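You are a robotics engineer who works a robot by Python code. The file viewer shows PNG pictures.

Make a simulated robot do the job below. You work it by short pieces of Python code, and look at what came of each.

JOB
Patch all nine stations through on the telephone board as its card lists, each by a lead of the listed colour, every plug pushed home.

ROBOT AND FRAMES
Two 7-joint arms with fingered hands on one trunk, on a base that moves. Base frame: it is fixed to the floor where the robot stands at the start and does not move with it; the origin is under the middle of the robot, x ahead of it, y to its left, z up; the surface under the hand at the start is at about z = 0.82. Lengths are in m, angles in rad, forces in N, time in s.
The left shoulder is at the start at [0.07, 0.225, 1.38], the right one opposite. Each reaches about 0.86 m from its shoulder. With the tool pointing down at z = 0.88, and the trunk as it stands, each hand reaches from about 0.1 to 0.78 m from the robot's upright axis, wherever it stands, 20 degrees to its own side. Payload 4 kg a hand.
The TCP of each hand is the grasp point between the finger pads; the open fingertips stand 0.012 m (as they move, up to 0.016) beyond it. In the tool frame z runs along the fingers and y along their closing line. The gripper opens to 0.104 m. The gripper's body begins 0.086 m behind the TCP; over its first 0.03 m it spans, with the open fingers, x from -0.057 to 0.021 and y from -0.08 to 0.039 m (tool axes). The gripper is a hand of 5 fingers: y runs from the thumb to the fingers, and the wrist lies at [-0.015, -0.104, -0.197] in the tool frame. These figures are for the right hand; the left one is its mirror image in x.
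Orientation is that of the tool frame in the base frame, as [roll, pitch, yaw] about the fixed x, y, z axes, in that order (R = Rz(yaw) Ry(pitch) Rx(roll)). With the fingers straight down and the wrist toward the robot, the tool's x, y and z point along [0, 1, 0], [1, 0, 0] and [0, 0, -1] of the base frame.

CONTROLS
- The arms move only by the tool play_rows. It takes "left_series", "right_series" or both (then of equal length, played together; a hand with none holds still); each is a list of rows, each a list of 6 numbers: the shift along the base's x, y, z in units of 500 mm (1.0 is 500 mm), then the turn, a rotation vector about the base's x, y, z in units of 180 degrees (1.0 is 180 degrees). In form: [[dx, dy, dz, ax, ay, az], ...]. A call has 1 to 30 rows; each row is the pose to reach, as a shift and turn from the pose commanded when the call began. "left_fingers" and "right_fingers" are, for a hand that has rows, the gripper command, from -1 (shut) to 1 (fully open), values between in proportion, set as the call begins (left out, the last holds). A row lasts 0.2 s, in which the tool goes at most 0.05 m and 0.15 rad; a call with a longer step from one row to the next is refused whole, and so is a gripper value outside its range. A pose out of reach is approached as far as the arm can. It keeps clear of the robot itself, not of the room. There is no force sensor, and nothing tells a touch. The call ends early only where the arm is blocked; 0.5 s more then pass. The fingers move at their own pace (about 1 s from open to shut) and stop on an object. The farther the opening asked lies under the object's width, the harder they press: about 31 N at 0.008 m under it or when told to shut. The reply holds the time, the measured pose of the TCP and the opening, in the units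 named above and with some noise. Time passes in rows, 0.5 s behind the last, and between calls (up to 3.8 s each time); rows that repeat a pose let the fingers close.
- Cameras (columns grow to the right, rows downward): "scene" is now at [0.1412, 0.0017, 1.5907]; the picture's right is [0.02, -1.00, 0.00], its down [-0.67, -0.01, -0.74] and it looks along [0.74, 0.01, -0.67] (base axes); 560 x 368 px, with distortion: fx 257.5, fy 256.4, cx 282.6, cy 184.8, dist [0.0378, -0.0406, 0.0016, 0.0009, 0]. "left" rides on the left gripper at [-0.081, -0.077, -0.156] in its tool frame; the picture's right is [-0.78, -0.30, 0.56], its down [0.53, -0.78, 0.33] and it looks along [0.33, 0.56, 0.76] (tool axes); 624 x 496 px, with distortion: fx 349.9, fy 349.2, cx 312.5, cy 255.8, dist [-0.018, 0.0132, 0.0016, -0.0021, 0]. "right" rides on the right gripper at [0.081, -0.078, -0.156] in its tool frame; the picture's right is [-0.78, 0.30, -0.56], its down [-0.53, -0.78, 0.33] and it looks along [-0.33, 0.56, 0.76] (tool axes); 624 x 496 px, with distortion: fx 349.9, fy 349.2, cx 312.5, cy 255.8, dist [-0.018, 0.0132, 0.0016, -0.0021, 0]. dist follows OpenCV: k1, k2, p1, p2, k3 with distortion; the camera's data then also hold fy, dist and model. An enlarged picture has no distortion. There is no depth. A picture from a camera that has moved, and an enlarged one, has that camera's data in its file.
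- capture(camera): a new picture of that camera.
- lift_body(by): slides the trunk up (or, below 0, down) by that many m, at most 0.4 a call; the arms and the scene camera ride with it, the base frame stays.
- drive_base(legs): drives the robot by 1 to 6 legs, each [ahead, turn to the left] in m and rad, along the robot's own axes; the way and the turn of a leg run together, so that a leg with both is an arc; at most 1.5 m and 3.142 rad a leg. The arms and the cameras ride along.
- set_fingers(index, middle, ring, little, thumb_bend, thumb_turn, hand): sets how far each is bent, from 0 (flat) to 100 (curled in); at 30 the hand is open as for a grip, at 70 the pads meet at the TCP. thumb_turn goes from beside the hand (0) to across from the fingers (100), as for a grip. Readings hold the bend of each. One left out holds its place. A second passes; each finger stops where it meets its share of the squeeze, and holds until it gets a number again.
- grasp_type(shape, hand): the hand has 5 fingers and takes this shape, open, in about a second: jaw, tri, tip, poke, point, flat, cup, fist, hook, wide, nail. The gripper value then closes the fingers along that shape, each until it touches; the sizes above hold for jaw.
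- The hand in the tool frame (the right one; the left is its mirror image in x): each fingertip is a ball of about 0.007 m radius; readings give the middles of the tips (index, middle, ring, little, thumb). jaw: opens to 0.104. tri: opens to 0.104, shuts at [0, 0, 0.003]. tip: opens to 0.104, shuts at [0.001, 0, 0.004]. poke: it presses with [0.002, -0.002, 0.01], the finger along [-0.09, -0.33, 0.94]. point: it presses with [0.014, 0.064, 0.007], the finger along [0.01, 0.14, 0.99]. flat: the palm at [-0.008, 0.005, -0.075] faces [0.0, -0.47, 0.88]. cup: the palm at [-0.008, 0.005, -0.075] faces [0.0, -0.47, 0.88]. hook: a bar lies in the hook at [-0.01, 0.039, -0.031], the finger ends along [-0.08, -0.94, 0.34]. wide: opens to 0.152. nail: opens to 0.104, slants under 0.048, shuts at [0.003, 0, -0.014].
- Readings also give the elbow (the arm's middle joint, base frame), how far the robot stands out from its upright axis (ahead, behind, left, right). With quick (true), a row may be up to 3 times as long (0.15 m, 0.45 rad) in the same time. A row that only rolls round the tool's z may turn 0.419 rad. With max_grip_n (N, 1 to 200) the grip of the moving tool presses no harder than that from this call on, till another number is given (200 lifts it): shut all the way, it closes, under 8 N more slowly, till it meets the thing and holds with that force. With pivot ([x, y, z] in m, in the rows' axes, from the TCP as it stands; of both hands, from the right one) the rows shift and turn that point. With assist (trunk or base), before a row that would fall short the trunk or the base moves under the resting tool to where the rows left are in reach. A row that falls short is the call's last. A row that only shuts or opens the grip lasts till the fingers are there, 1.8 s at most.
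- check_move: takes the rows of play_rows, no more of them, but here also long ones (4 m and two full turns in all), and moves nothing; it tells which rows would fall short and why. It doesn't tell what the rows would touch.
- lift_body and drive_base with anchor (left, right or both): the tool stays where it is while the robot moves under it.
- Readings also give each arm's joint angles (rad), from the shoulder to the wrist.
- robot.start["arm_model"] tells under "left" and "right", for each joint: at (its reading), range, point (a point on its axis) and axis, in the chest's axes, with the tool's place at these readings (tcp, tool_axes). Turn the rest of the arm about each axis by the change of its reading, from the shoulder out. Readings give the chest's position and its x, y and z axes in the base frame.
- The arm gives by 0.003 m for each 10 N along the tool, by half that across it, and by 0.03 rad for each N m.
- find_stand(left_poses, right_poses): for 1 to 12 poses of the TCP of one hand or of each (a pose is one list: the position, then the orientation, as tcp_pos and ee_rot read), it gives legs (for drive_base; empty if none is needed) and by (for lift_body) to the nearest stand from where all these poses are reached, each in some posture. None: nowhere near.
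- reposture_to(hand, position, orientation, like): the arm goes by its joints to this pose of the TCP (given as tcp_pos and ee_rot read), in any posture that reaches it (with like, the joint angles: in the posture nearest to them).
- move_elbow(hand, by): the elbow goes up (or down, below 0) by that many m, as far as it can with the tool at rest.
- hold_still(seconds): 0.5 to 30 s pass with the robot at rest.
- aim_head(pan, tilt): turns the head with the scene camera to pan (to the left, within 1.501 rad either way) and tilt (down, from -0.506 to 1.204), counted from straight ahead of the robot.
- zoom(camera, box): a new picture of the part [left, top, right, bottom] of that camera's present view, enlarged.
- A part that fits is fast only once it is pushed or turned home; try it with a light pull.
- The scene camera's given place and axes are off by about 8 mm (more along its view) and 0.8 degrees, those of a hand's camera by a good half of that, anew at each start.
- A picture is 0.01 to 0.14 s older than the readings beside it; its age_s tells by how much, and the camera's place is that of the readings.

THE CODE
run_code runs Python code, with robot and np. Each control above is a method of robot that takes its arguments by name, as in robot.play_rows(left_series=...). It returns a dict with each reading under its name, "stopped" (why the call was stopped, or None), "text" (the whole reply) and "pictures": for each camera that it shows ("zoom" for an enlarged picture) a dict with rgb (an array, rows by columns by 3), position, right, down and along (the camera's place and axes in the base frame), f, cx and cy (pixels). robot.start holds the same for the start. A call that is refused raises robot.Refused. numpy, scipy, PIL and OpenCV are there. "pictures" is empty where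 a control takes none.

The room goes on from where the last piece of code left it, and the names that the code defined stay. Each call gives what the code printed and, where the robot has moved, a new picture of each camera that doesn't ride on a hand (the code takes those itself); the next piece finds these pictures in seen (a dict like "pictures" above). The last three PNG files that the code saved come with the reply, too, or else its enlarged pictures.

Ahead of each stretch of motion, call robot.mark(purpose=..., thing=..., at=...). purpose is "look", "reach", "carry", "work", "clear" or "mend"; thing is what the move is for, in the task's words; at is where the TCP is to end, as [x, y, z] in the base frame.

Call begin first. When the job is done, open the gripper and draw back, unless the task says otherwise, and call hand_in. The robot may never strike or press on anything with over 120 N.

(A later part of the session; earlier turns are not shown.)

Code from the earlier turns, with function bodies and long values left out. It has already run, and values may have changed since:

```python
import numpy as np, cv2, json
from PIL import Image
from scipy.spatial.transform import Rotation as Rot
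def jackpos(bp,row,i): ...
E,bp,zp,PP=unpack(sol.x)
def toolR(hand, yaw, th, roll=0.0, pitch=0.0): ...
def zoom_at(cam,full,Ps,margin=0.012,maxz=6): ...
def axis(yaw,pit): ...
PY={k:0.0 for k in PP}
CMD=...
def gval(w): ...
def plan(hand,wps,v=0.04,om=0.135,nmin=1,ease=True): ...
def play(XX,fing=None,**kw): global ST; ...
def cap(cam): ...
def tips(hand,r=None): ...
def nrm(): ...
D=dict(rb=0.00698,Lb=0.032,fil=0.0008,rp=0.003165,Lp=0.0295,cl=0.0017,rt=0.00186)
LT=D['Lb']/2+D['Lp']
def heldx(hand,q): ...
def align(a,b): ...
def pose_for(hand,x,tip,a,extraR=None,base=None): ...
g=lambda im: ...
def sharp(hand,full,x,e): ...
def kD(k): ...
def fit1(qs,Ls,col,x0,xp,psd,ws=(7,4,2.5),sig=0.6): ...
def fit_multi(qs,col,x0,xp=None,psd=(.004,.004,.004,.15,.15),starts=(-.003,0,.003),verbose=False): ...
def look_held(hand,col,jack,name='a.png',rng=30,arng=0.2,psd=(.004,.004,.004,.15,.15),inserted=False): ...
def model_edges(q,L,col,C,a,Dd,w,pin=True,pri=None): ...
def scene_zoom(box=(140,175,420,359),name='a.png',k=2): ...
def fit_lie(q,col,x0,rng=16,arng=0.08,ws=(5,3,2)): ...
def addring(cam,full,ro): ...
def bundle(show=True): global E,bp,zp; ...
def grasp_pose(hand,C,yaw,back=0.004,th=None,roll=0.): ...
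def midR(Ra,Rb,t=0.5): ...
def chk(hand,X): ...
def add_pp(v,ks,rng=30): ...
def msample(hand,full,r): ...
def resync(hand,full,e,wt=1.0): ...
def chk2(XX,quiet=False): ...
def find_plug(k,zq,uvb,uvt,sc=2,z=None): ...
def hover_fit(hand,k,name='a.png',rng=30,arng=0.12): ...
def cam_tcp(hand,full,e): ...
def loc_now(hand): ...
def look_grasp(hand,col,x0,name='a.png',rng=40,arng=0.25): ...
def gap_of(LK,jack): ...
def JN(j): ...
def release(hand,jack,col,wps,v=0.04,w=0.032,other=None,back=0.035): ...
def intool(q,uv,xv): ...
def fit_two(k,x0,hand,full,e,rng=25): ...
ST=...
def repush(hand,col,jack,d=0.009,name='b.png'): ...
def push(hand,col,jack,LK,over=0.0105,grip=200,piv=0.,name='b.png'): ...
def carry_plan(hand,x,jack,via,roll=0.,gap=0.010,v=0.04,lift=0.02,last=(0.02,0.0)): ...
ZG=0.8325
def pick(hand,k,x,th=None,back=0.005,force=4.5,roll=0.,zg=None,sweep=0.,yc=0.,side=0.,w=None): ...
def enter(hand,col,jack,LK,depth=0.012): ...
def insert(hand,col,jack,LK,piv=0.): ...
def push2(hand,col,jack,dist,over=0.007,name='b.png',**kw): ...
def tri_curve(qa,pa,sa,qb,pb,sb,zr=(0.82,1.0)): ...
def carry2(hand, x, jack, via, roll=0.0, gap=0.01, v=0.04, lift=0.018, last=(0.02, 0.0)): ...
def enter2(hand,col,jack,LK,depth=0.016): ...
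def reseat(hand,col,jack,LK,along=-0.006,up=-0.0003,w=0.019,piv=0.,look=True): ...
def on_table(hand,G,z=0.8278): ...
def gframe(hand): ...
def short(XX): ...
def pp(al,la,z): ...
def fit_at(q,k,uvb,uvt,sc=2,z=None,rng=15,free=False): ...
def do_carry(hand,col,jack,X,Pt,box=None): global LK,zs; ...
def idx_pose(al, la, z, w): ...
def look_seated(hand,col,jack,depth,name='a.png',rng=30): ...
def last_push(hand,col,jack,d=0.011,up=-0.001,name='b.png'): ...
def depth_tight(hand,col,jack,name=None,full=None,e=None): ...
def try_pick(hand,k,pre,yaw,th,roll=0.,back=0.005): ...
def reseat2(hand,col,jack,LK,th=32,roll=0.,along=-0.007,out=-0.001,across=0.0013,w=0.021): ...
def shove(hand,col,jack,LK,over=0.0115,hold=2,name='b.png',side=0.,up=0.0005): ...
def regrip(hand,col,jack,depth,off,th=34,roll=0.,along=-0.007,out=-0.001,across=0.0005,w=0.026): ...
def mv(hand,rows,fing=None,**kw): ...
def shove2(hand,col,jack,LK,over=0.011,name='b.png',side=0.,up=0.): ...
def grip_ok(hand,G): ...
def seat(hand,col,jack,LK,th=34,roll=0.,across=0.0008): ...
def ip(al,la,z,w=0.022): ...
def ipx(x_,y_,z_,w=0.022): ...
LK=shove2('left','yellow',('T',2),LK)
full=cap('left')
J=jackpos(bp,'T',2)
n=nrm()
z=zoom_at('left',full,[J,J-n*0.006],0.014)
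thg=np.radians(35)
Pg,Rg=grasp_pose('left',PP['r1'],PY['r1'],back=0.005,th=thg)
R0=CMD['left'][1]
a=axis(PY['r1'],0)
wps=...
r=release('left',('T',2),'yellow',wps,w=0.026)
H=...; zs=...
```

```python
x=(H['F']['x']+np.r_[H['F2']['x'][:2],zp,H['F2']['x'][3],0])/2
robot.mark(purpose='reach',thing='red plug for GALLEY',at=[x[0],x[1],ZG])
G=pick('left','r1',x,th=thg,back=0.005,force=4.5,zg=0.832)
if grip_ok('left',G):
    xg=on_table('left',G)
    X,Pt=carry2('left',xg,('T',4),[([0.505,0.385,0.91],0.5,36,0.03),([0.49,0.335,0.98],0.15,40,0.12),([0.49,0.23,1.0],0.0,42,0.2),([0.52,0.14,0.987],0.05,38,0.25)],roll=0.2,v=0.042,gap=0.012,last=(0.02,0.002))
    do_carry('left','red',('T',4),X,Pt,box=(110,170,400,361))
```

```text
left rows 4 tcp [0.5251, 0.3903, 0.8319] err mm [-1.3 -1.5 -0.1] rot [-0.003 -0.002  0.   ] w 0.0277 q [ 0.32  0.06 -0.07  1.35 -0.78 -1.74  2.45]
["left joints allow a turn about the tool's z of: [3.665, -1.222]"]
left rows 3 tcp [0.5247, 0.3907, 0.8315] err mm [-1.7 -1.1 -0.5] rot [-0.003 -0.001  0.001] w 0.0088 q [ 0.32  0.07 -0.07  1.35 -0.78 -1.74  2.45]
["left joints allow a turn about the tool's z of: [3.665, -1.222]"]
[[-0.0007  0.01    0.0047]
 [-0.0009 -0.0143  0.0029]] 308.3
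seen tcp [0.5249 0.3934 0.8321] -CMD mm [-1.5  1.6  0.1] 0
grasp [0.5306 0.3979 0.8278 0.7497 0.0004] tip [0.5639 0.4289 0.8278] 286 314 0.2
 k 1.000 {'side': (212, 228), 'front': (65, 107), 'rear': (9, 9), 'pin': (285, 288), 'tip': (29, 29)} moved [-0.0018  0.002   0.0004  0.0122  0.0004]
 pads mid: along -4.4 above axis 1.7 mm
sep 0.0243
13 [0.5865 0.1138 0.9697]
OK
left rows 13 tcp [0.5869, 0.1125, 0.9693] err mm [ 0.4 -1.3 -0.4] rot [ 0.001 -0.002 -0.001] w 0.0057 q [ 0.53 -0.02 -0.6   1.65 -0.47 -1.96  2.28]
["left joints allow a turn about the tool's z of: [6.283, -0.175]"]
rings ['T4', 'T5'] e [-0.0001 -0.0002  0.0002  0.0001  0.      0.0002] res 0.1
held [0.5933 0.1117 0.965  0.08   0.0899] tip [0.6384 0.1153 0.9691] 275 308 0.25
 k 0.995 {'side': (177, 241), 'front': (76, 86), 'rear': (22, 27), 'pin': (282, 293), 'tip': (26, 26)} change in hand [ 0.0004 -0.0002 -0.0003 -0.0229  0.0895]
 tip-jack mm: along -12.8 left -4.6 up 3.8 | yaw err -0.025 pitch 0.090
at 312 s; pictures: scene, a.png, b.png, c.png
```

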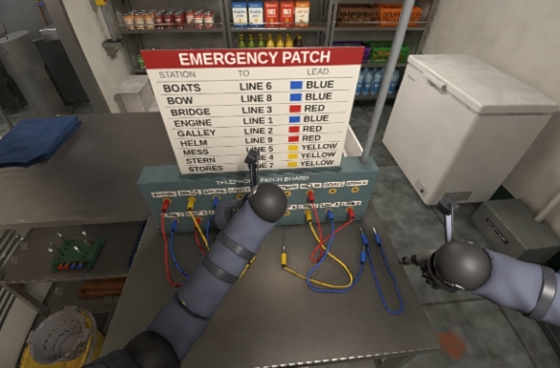

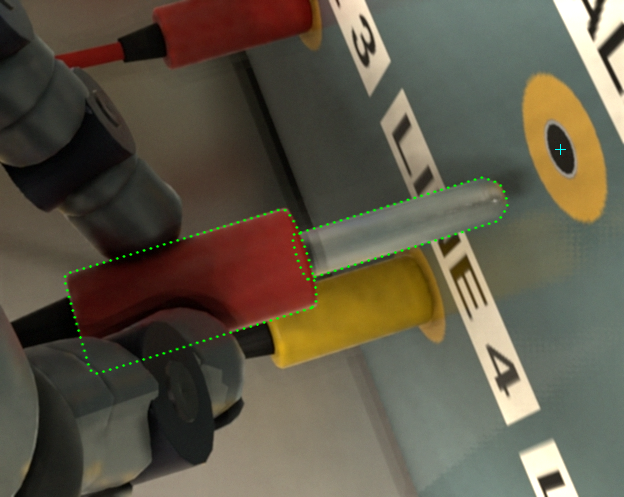

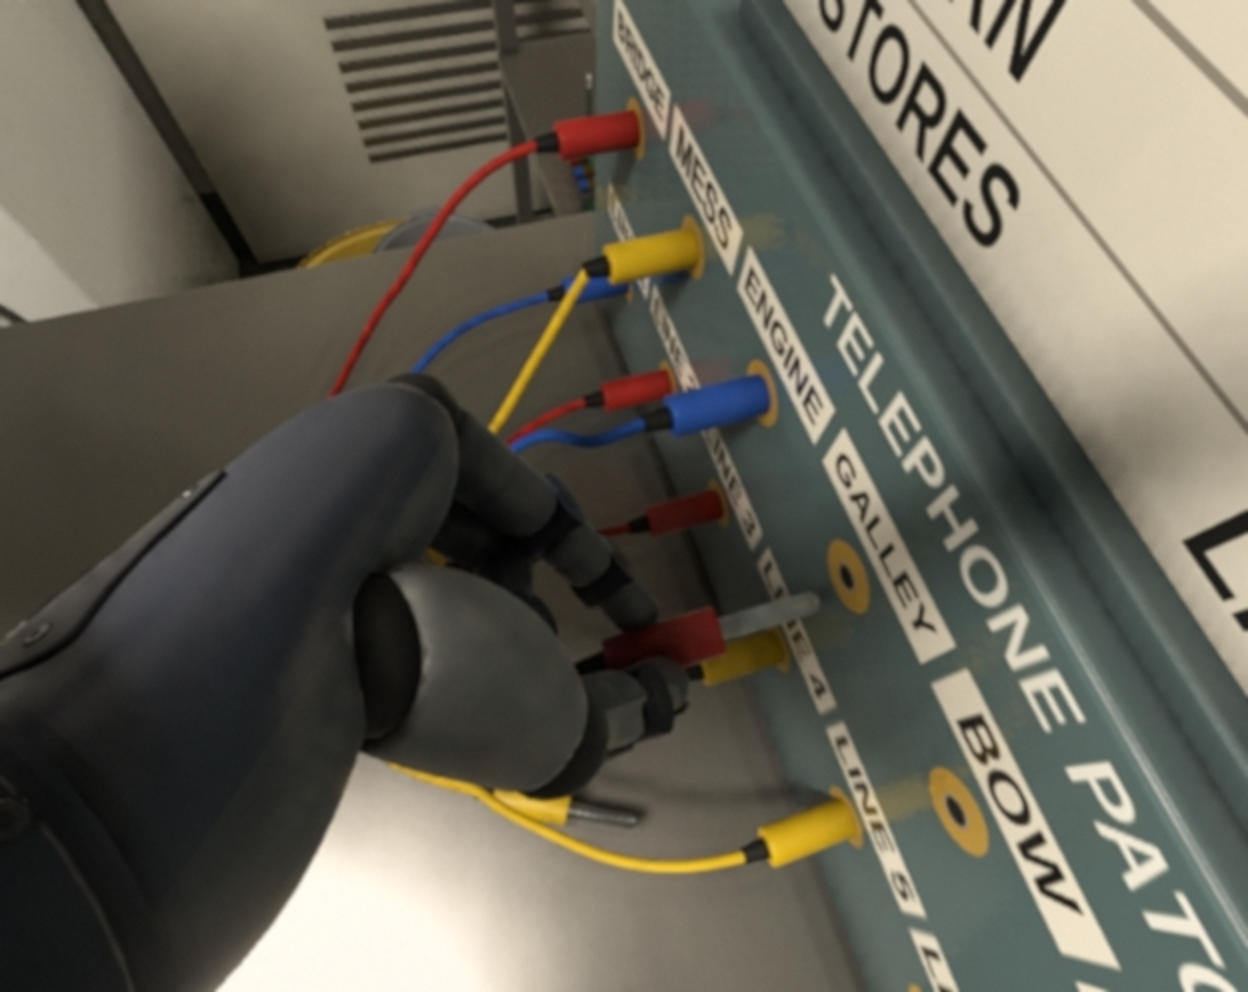

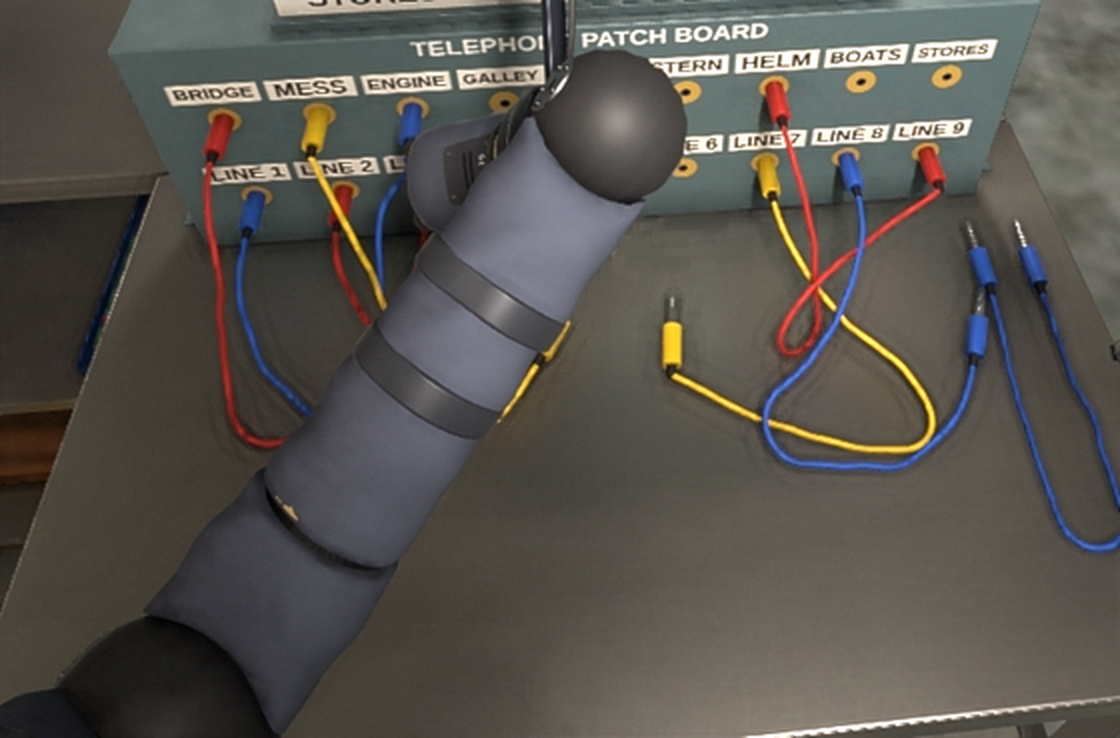

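```python
def enter2(hand,col,jack,LK,depth=0.013,droll=(0,0.1,0.2)):
    n=nrm(); J=jackpos(bp,*jack); s=1 if hand=='right' else -1
    for dr in droll:
        Pa,Ra=pose_for(hand,LK['F']['x'],J-n*0.003,n,Rot.from_rotvec(n*dr*s).as_matrix())
        X=plan(hand,[(Pa,Ra)],v=0.01); X2=np.repeat(X[-1:],3,0); X2[:,:3]+=np.outer([0.003,0.003+depth*0.45,0.003+depth],n)
        if chk2({hand:np.r_[X,X2]}): break
    else: raise RuntimeError('no reach')
    print('extra roll',dr)
    robot.mark(purpose='work',thing='%s plug into %s'%(col,JN(jack)),at=(Pa+n*0.033).tolist())
    r=play({hand:np.r_[X,X2]})
    return look_seated(hand,col,jack,depth)
LK=seat('left','red',('T',4),LK,th=35,roll=0.2)
```

```text
OK
extra roll 0
left rows 5 tcp [0.6112, 0.1185, 0.971] err mm [-0.8 -1.3  0.4] rot [-0.002  0.001 -0.005] w 0.0091 q [ 0.66 -0.01 -0.6   1.5  -0.33 -2.    2.29]
["left joints allow a turn about the tool's z of: [6.283, -0.175]"]
seen tcp [0.6096 0.1181 0.9735] -CMD mm [-2.4 -1.7  2.9] 1
in jack [0.6158 0.1176 0.9679 0.1057 0.0297] tip [0.6611 0.1223 0.9692] 336 118 0.46
{'side': (210, 235), 'front': (96, 107), 'rear': (30, 37), 'pin': (118, 190), 'tip': (0, 0)}
 depth 10.4; pads mid: along -3.5 left -0.5 up 3.2 | nominal vs jack axis: across -0.4 out 5.4
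OK
left rows 3 tcp [0.607, 0.1172, 0.9643] err mm [-1.  -2.1  0.4] rot [ 0.    -0.002  0.001] w 0.0189 q [ 0.6   0.01 -0.64  1.56 -0.38 -1.93  2.34]
["left joints allow a turn about the tool's z of: [6.283, -0.524]"]
seen tcp [0.6061 0.117  0.9641] -CMD mm [-1.9 -2.3  0.2] 2
in jack [0.6159 0.1175 0.9641 0.1003 0.0852] tip [0.661 0.122 0.968] 354 163 0.36
{'side': (238, 347), 'front': (82, 100), 'rear': (34, 53), 'pin': (163, 190), 'tip': (0, 0)}
 depth 10.3; pads mid: along -7.4 left -0.1 up -2.6 | nominal vs jack axis: across 0.7 out -3.8
[[-0.0002  0.0174  0.0044]
 [-0.0007 -0.0176  0.0026]]
HELD BACK -3.8176851160515746 0.6978615917694052
at 315 s; pictures: scene, a.png
```

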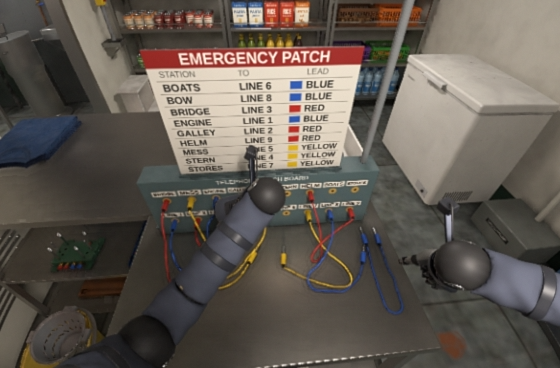

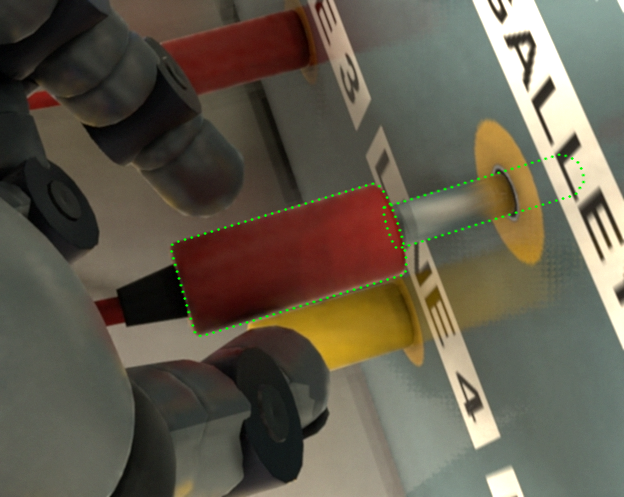

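```python
def est_out(hand,LK):
    n,c,u=gframe(hand); nomp=LK['tcp']+CMD[hand][1][:,2]*0.0033-LK['F']['x'][:3]
    return 0.5*(LK['nom']@u+nomp@u-0.0005),LK['nom']@c
def reseat2(hand,col,jack,LK,th=32,roll=0.,along=-0.007,out=-0.001,across=0.0008,w=0.021):
    n=nrm(); J=jackpos(bp,*jack); P0,R0_=CMD[hand]; n_,c0,u0=gframe(hand)
    tcp=LK['tcp']+u0*(est_out(hand,LK)[0]-LK['nom']@u0); off=tcp-P0; off-=n*(off@n)*0.5
    R1=toolR(hand,bp[3],np.radians(th),roll); c=R1[:,1]; u=np.cross(n,c); u*=np.sign(u[2])
    pad=J+n*(gap_of(LK,jack)-LT+along)+c*across+u*out; P1=pad-R1[:,2]*0.0033-off
    X=plan(hand,[(P1,R1)],v=0.01,om=0.08); X=np.r_[np.zeros((1,6)),X]
    if not chk2({hand:X}): return LK
    play({hand:X},{hand:gval(w)})
    return look_seated(hand,col,jack,gap_of(LK,jack))
def seat(hand,col,jack,LK,th=34,roll=0.,across=0.0008):
    LK=enter2(hand,col,jack,LK,depth=0.013)
    if not (gap_of(LK,jack)>0.008 and LK['F']['nb']>100): print('NOT ENTERED'); return LK
    LK=reseat2(hand,col,jack,LK,th=th,roll=roll,across=across); print(tips(hand)[[0,4]])
    o,ac=np.array(est_out(hand,LK))*1e3
    if gap_of(LK,jack)>0.008 and -2.3<o<0.4 and abs(ac-0.6)<1.6 and ST[hand+'_grip_width']>0.015:
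        LK=shove2(hand,col,jack,LK,side=0.5*(0.5-ac))
    else: print('HELD BACK',o,ac)
    return LK
print(est_out('left',LK))
mv('left',[(0,0,2.5)]); LK=look_seated('left','red',('T',4),0.0103); o,ac=np.array(est_out('left',LK))*1e3; print(o,ac)
if -2.3<o<0.4: LK=shove2('left','red',('T',4),LK,side=0.5*(0.5-ac))
```

```text
(np.float64(-0.0034840508168507396), np.float64(0.0006978615917694052))
left rows 1 tcp [0.6085, 0.1172, 0.9665] err mm [ 0.6 -2.6  0.2] rot [ 0.    -0.002  0.003] w 0.0189 q [ 0.6   0.01 -0.64  1.56 -0.38 -1.94  2.34]
["left joints allow a turn about the tool's z of: [6.283, -0.349]"]
[[-0.0002  0.0174  0.0044]
 [-0.0007 -0.0176  0.0026]]
seen tcp [0.6068 0.1175 0.9675] -CMD mm [-1.1 -2.3  1.2] 1
in jack [0.6164 0.1179 0.9639 0.0985 0.0707] tip [0.6616 0.1223 0.9671] 324 138 0.48
{'side': (196, 325), 'front': (97, 108), 'rear': (31, 51), 'pin': (138, 171), 'tip': (0, 0)}
 depth 10.9; pads mid: along -7.2 left 0.0 up 1.1 | nominal vs jack axis: across 0.4 out -0.4
0.06998304681361404 0.3871778972632335
OK
left rows 12 tcp [0.6271, 0.1196, 0.9663] err mm [-2.3 -1.  -0.3] rot [0.001 0.001 0.003] w 0.006 q [ 0.65  0.   -0.62  1.48 -0.36 -1.9   2.34]
["left joints allow a turn about the tool's z of: [6.283, -0.698]"]
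[[-0.0014  0.0092  0.004 ]
 [ 0.0001 -0.0111  0.0029]]
seen tcp [0.6265 0.1185 0.9672] -CMD mm [-2.9 -2.1  0.6] 0
in jack [0.6351 0.1195 0.9646 0.0802 0.0643] tip [0.6804 0.1231 0.9675] 313 0 0.27
{'side': (195, 248), 'front': (89, 108), 'rear': (29, 37), 'pin': (0, 0), 'tip': (0, 0)}
 depth 29.7; pads mid: along -6.2 left -1.5 up 0.4 | nominal vs jack axis: across -0.6 out -0.9
('T', 4) depth 29.55 [0.6349 0.1193 0.9651 0.0976 0.0021] {'side': (197, 261), 'front': (92, 103), 'rear': (3, 5), 'pin': (0, 0), 'tip': (0, 0)}
at 319 s; pictures: scene, a.png, b.png
```

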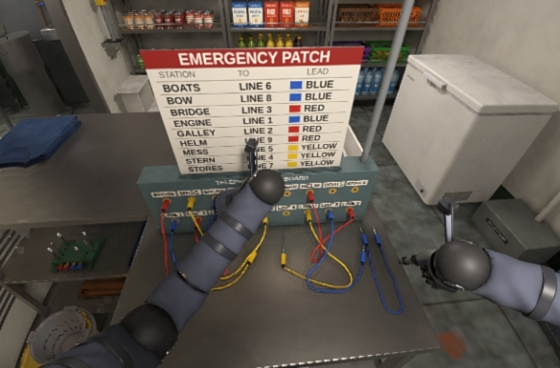

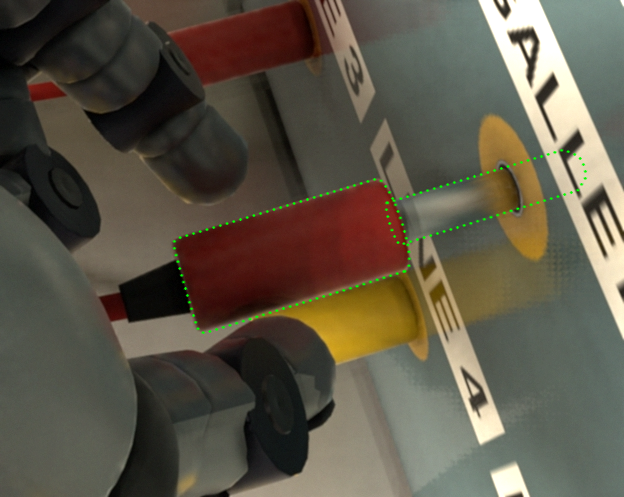

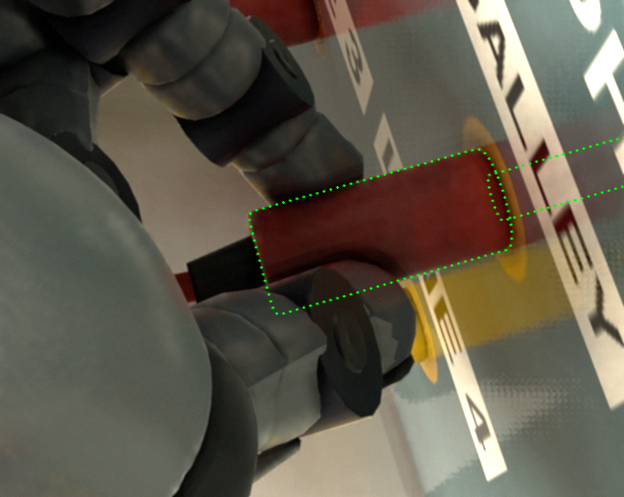

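```python
def shoulder(hand,jack,name='a.png'):
    full=cap(hand); J=jackpos(bp,*jack); n=nrm(); z=zoom_at(hand,full,[J,J-n*0.006],0.014); Image.fromarray(np.clip(z['rgb']*1.5,0,255).astype(np.uint8)).resize((936,744),Image.LANCZOS).save(name)
shoulder('left',('T',4))
zs=scene_zoom((260,190,420,295),'b.png',2)
thg=np.radians(35)
Pg,Rg=grasp_pose('right',PP['y5'],PY['y5'],back=0.005,th=thg); P0,R0=CMD['right']
Rm=toolR('right',0.1,np.radians(35),0.3)
wR=[([0.47,-0.14,0.935],Rm),([0.485,-0.04,0.90],midR(Rm,Rg,0.4)),(Pg+[-0.014,0,0.028],Rg)]
print(short({'right':plan('right',wR+[(Pg,Rg)])}), ST['right_joint angles'])
```

```text
fall short: row 9, 10, 11 (row 9: the arm would meet the robot's body; short by 0.021 m and 0.07 rad; another posture of the arm reaches the last pose [0.754, 1.159, -1.194, 2.201, 0.552, -1.478, 2.8]
at 319 s; pictures: scene, a.png, b.png
```

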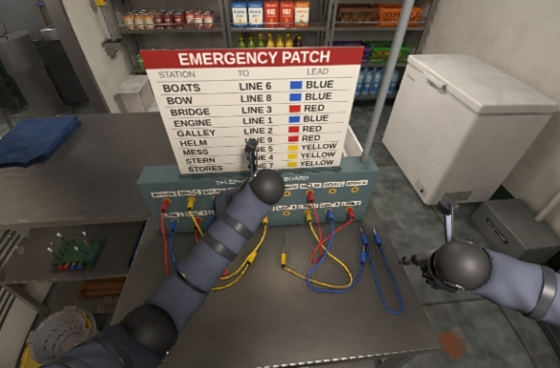

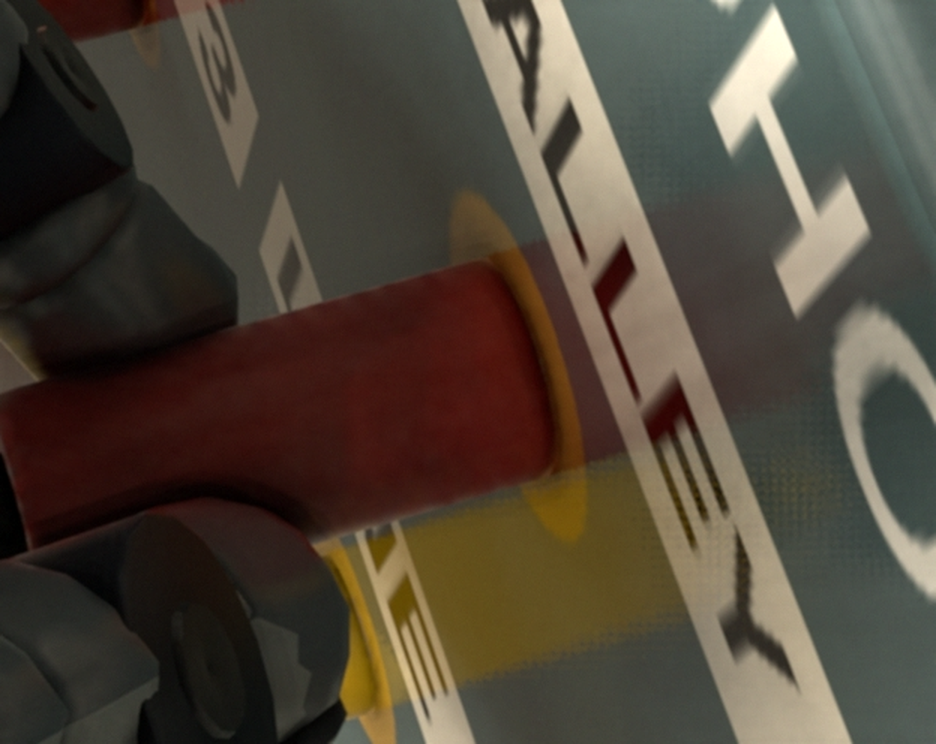

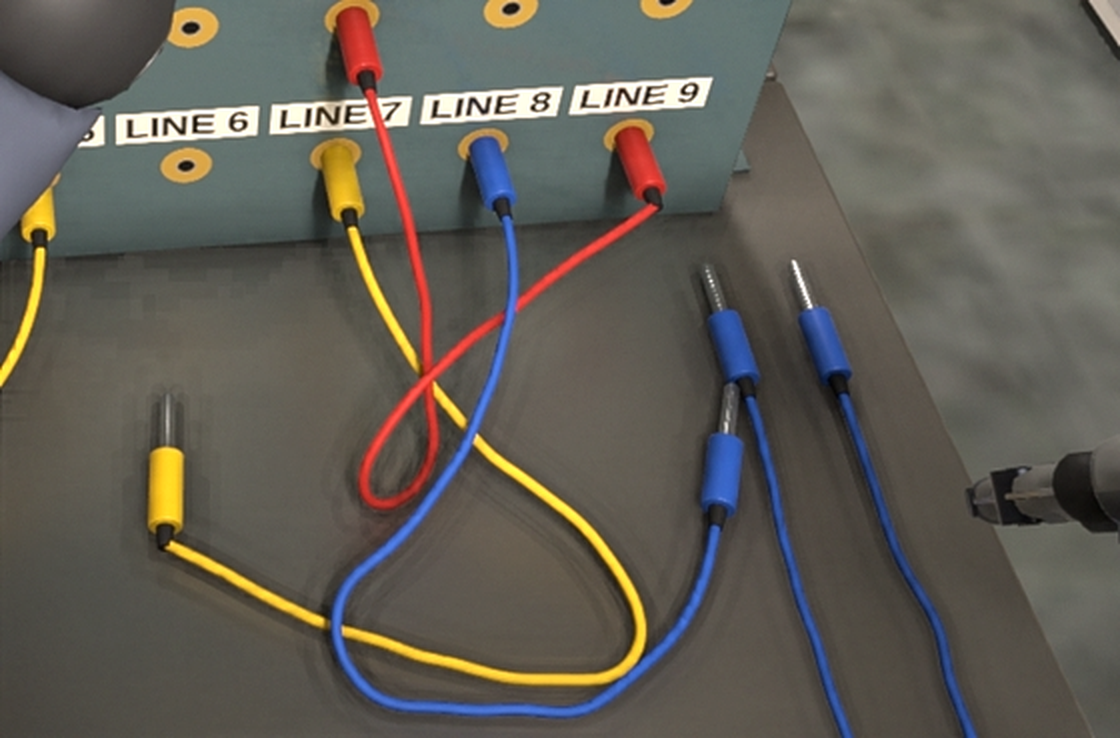

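```python
PL,RL0=CMD['left']; RL=toolR('left',-0.1,np.radians(36),0.25)
wL=[([0.55,0.135,1.005],RL0),([0.47,0.22,1.0],midR(RL0,RL,0.6)),([0.44,0.32,0.98],RL)]
XR=plan('right',wR,v=0.04); XR=np.r_[np.zeros((4,6)),XR]
XL=np.r_[np.zeros((1,6)),plan('left',[(PL-RL0[:,2]*0.035,RL0)]+wL,v=0.04)]
print(len(XL),len(XR),short({'left':XL,'right':np.r_[np.zeros((4,6)),plan('right',wR+[(Pg,Rg)])]}))
r=release('left',('T',4),'red',wL,w=0.028,other={'right':XR})
if r:
    H=hover_fit('right','y5',name='a.png',rng=40,arng=0.15); Image.fromarray(H['full']['rgb']).resize((1248,992)).save('b.png')
    zs=scene_zoom((110,170,400,361),'c.png',2)
```

```text
11 14 OK
OK
left rows 14 tcp [0.4385, 0.3174, 0.9796] err mm [-1.5 -2.6 -0.4] rot [ 0.002 -0.002 -0.003] w 0.0264 q [-0.09  0.26  0.06  2.4  -0.15 -1.76  1.72]
right rows 14 tcp [0.5181, -0.0032, 0.8602] err mm [ 1.5  0.3 -0.3] rot [-0.004  0.001 -0.004] w 0.0285 q [ 0.57 -0.1  -1.16  1.3  -0.33 -1.99  2.72]
["left joints allow a turn about the tool's z of: [6.283, -0.349]", "right joints allow a turn about the tool's z of: [0.349, -3.491]"]
rings ['B6'] e [-0.0004  0.0007 -0.0002 -0.0001 -0.0001 -0.0001] res 0.0
lying [ 0.5377 -0.0027  0.8274 -0.0129 -0.    ] {'side': (103, 103), 'front': (27, 31), 'rear': (5, 5), 'pin': (95, 95), 'tip': (16, 16)} moved [ 0.     -0.0001 -0.     -0.0012 -0.    ]
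free [ 0.5375 -0.0022  0.8285 -0.0189 -0.015 ] tip [ 0.5829 -0.0031  0.8278] 139 111 0.08
true-CMD mm [-0.1  1.2 -0.4]
at 324 s; pictures: scene, a.png, b.png, c.png
```

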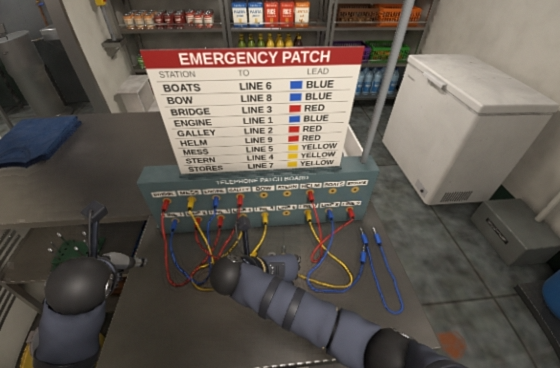

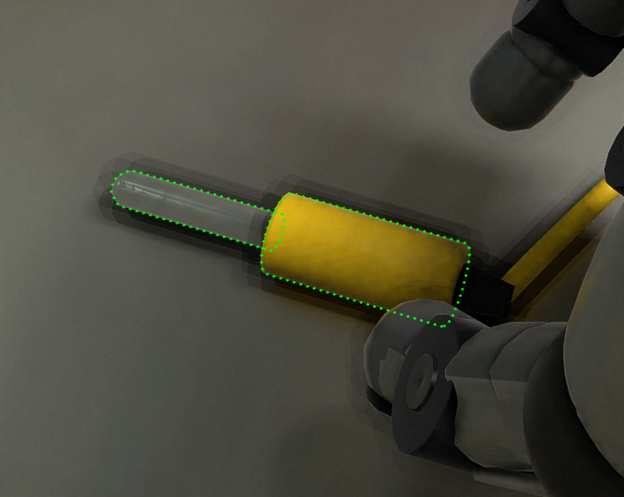

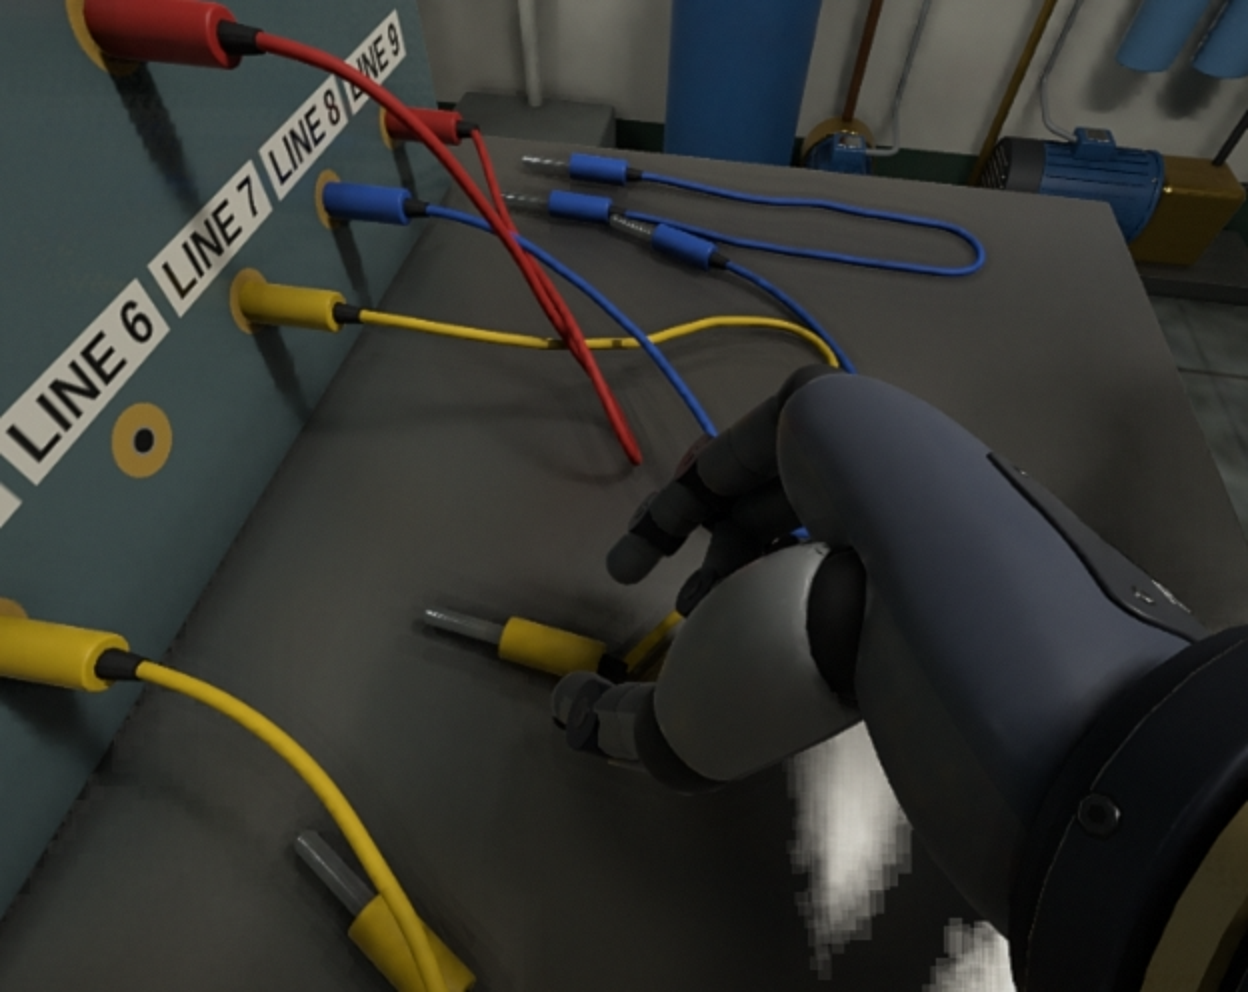

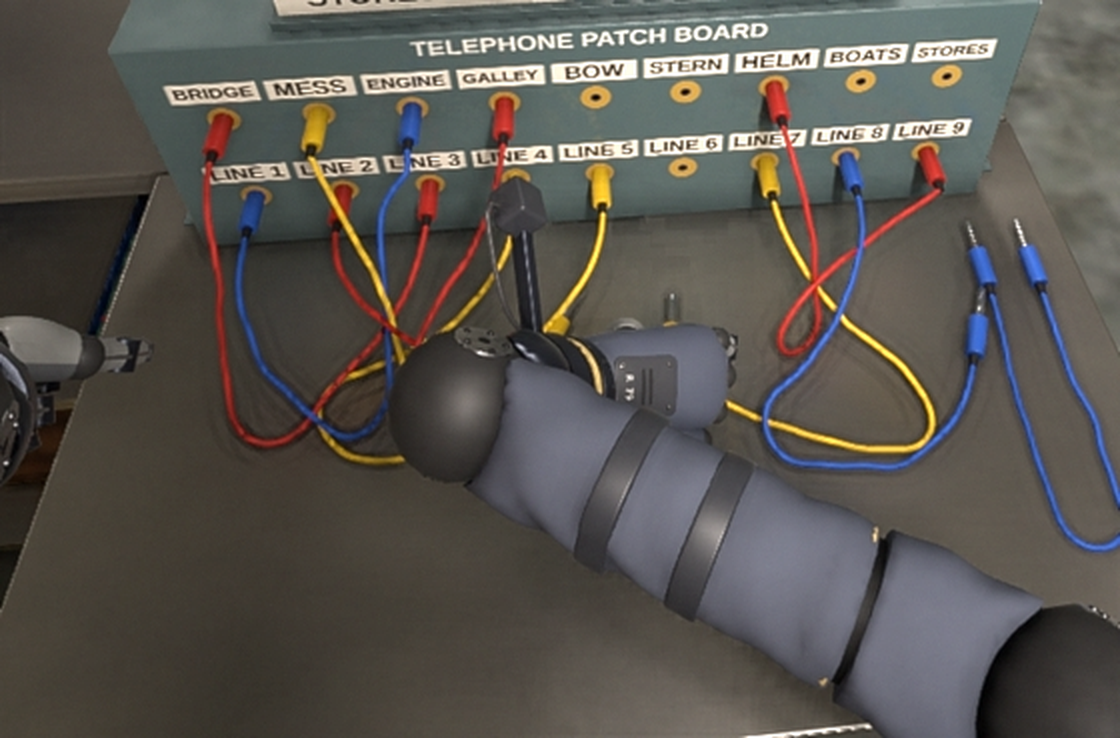

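```python
x=(H['F']['x']+np.r_[H['F2']['x'][:2],zp,H['F2']['x'][3],0])/2
robot.mark(purpose='reach',thing='yellow plug for STORES',at=[x[0],x[1],ZG])
G=pick('right','y5',x,th=thg,back=0.005,force=4.5,zg=0.832)
def gok(hand,G):
    t=tips(hand)[[0,4]]; sep=t[0,1]-t[1,1]; print('sep',round(sep,4)); return 0.0215<sep<0.029 and G['F']['nb']>100
if gok('right',G):
    xg=on_table('right',G); P0,R0=CMD['right']; n=nrm(); J=jackpos(bp,'T',9)
    PT9,RT9=pose_for('right',xg,J-n*0.013,n)
    w1=[(P0+[0,0,0.018],R0),([0.505,0.012,0.90],toolR('right',0.15,np.radians(40),0.12)),([0.485,0.02,0.96],toolR('right',0.3,np.radians(44),0.25)),([0.485,0.0,1.015],toolR('right',0.3,np.radians(46),0.3))]
    w2=[([0.50,-0.09,1.03],toolR('right',0.2,np.radians(44),0.25)),([0.535,-0.185,1.012],toolR('right',0.1,np.radians(39),0.1)),(PT9-n*0.03+[0,0,0.006],RT9),(PT9,RT9)]
    print(short({'right':plan('right',w1+w2)}))
    X=plan('right',w1,v=0.035)
    if chk2({'right':X}):
        robot.mark(purpose='carry',thing='yellow plug to STORES',at=PT9.tolist())
        play({'right':X}); Image.fromarray(cap('right')['rgb']).resize((1248,992)).save('b.png'); zs=scene_zoom((230,170,430,301),'c.png',2)
```

```text
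right rows 4 tcp [0.5314, -0.005, 0.832] err mm [ 1.  -1.6  0. ] rot [0.    0.001 0.002] w 0.0286 q [ 0.64 -0.1  -1.24  1.18 -0.21 -1.9   2.83]
["right joints allow a turn about the tool's z of: [0.349, -3.491]"]
right rows 3 tcp [0.5314, -0.0052, 0.8315] err mm [ 1.  -1.8 -0.5] rot [-0.     0.002  0.002] w 0.0081 q [ 0.64 -0.1  -1.24  1.18 -0.21 -1.9   2.82]
["right joints allow a turn about the tool's z of: [0.349, -3.491]"]
[[ 0.0012  0.0112  0.0038]
 [ 0.0007 -0.013   0.0033]] 326.9
seen tcp [ 0.5314 -0.0045  0.8313] -CMD mm [ 1.  -1.2 -0.7] 1
grasp [ 0.5383 -0.003   0.8275 -0.0235 -0.0119] tip [ 0.5838 -0.0041  0.827 ] 295 311 0.37
 k 0.992 {'side': (206, 217), 'front': (80, 108), 'rear': (9, 9), 'pin': (284, 284), 'tip': (27, 27)} moved [ 0.0008 -0.0006  0.0001 -0.0076 -0.0119]
 pads mid: along -4.1 above axis 1.3 mm
sep 0.0242
OK
OK
right rows 7 tcp [0.4866, -0.0002, 1.0152] err mm [ 1.6 -0.2  0.2] rot [-0.    -0.     0.001] w 0.0049 q [ 0.47  0.04 -0.96  2.05 -0.38 -2.01  2.4 ]
["right joints allow a turn about the tool's z of: [0.175, -5.585]"]
at 329 s; pictures: scene, a.png, b.png, c.png
```

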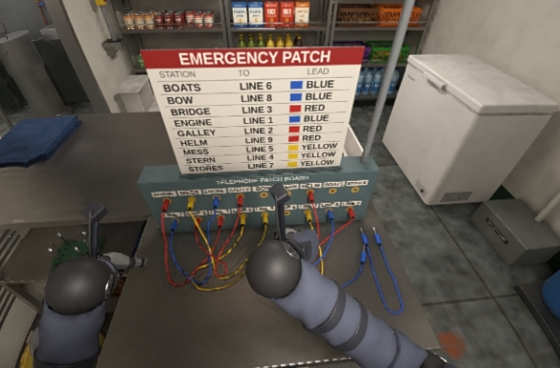

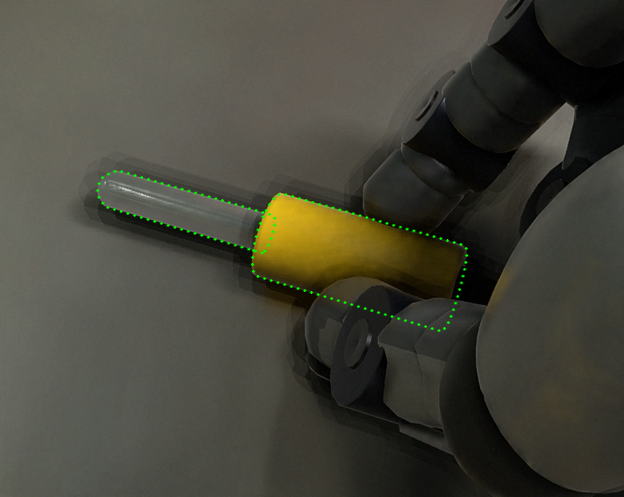

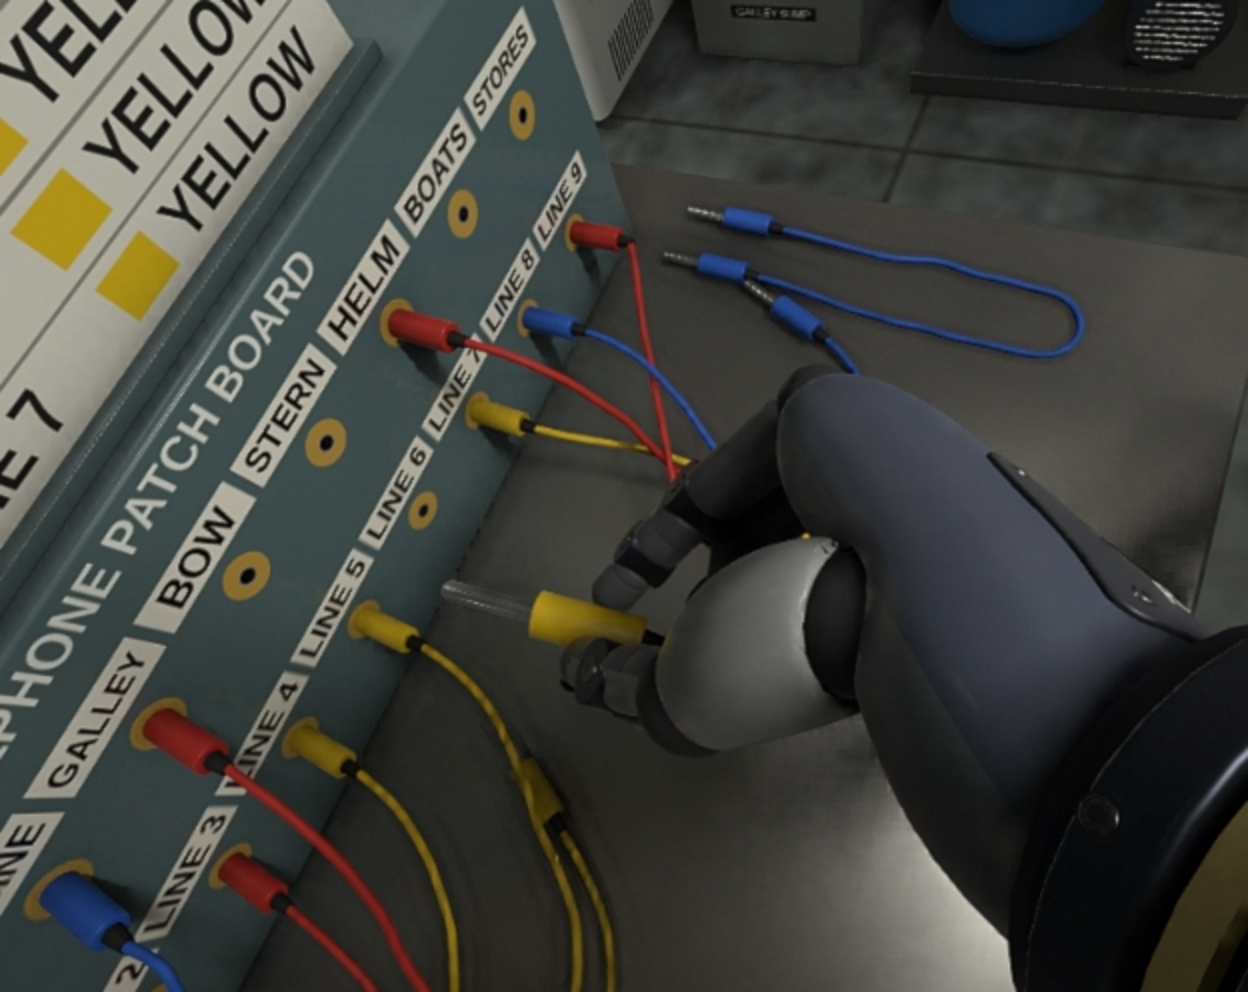

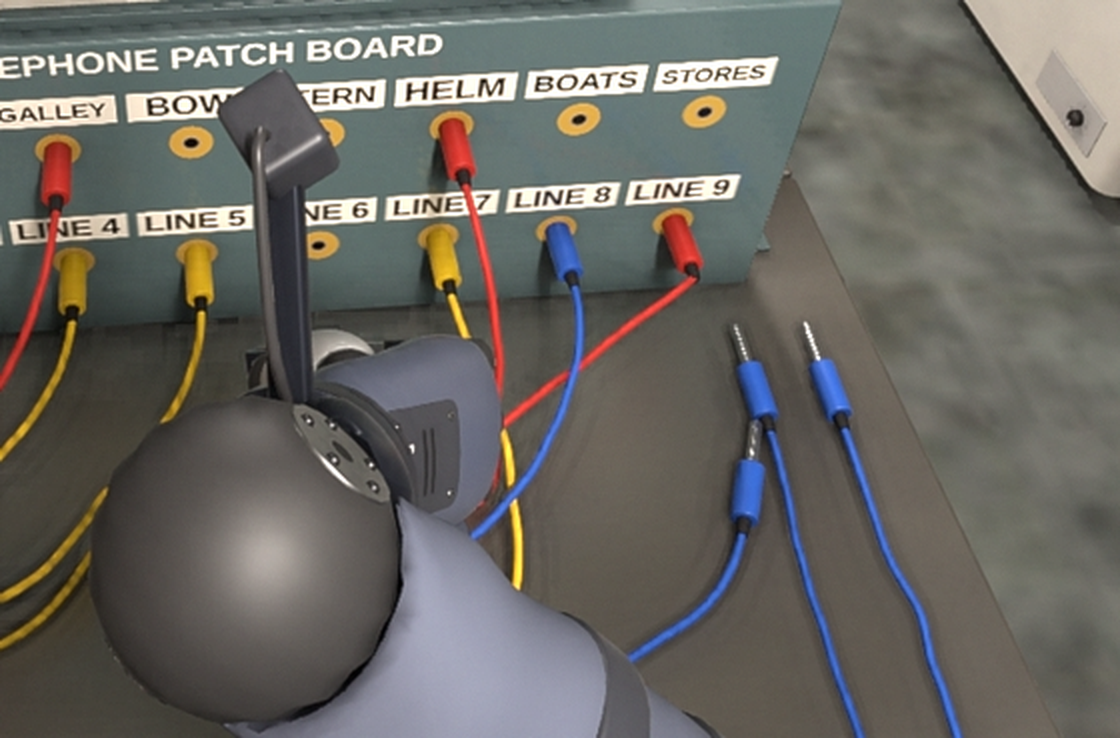

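```python
X=plan('right',w2,v=0.035)
do_carry('right','yellow',('T',9),X,PT9,box=(230,170,430,301))
```

```text
10 [ 0.6193 -0.2144  0.9695]
OK
right rows 10 tcp [0.6207, -0.2177, 0.9709] err mm [ 1.4 -3.3  1.4] rot [-0.002  0.001 -0.005] w 0.006 q [ 0.52  0.22 -0.55  1.7  -0.38 -1.76  2.01]
["right joints allow a turn about the tool's z of: [1.047, -6.283]"]
rings ['T8', 'T9'] e [-0.0004  0.0007 -0.001  -0.0003  0.0001  0.0003] res 0.2
held [ 0.6267 -0.2144  0.9645  0.0752 -0.0109] tip [ 0.672  -0.2109  0.964 ] 281 243 0.23
 k 0.977 {'side': (176, 216), 'front': (97, 103), 'rear': (8, 8), 'pin': (223, 243), 'tip': (20, 23)} change in hand [ 0.0006 -0.0003 -0.0015 -0.0243 -0.01  ]
 tip-jack mm: along -13.5 left -2.7 up -1.3 | yaw err -0.029 pitch -0.011
at 331 s; pictures: scene, a.png, b.png, c.png
```

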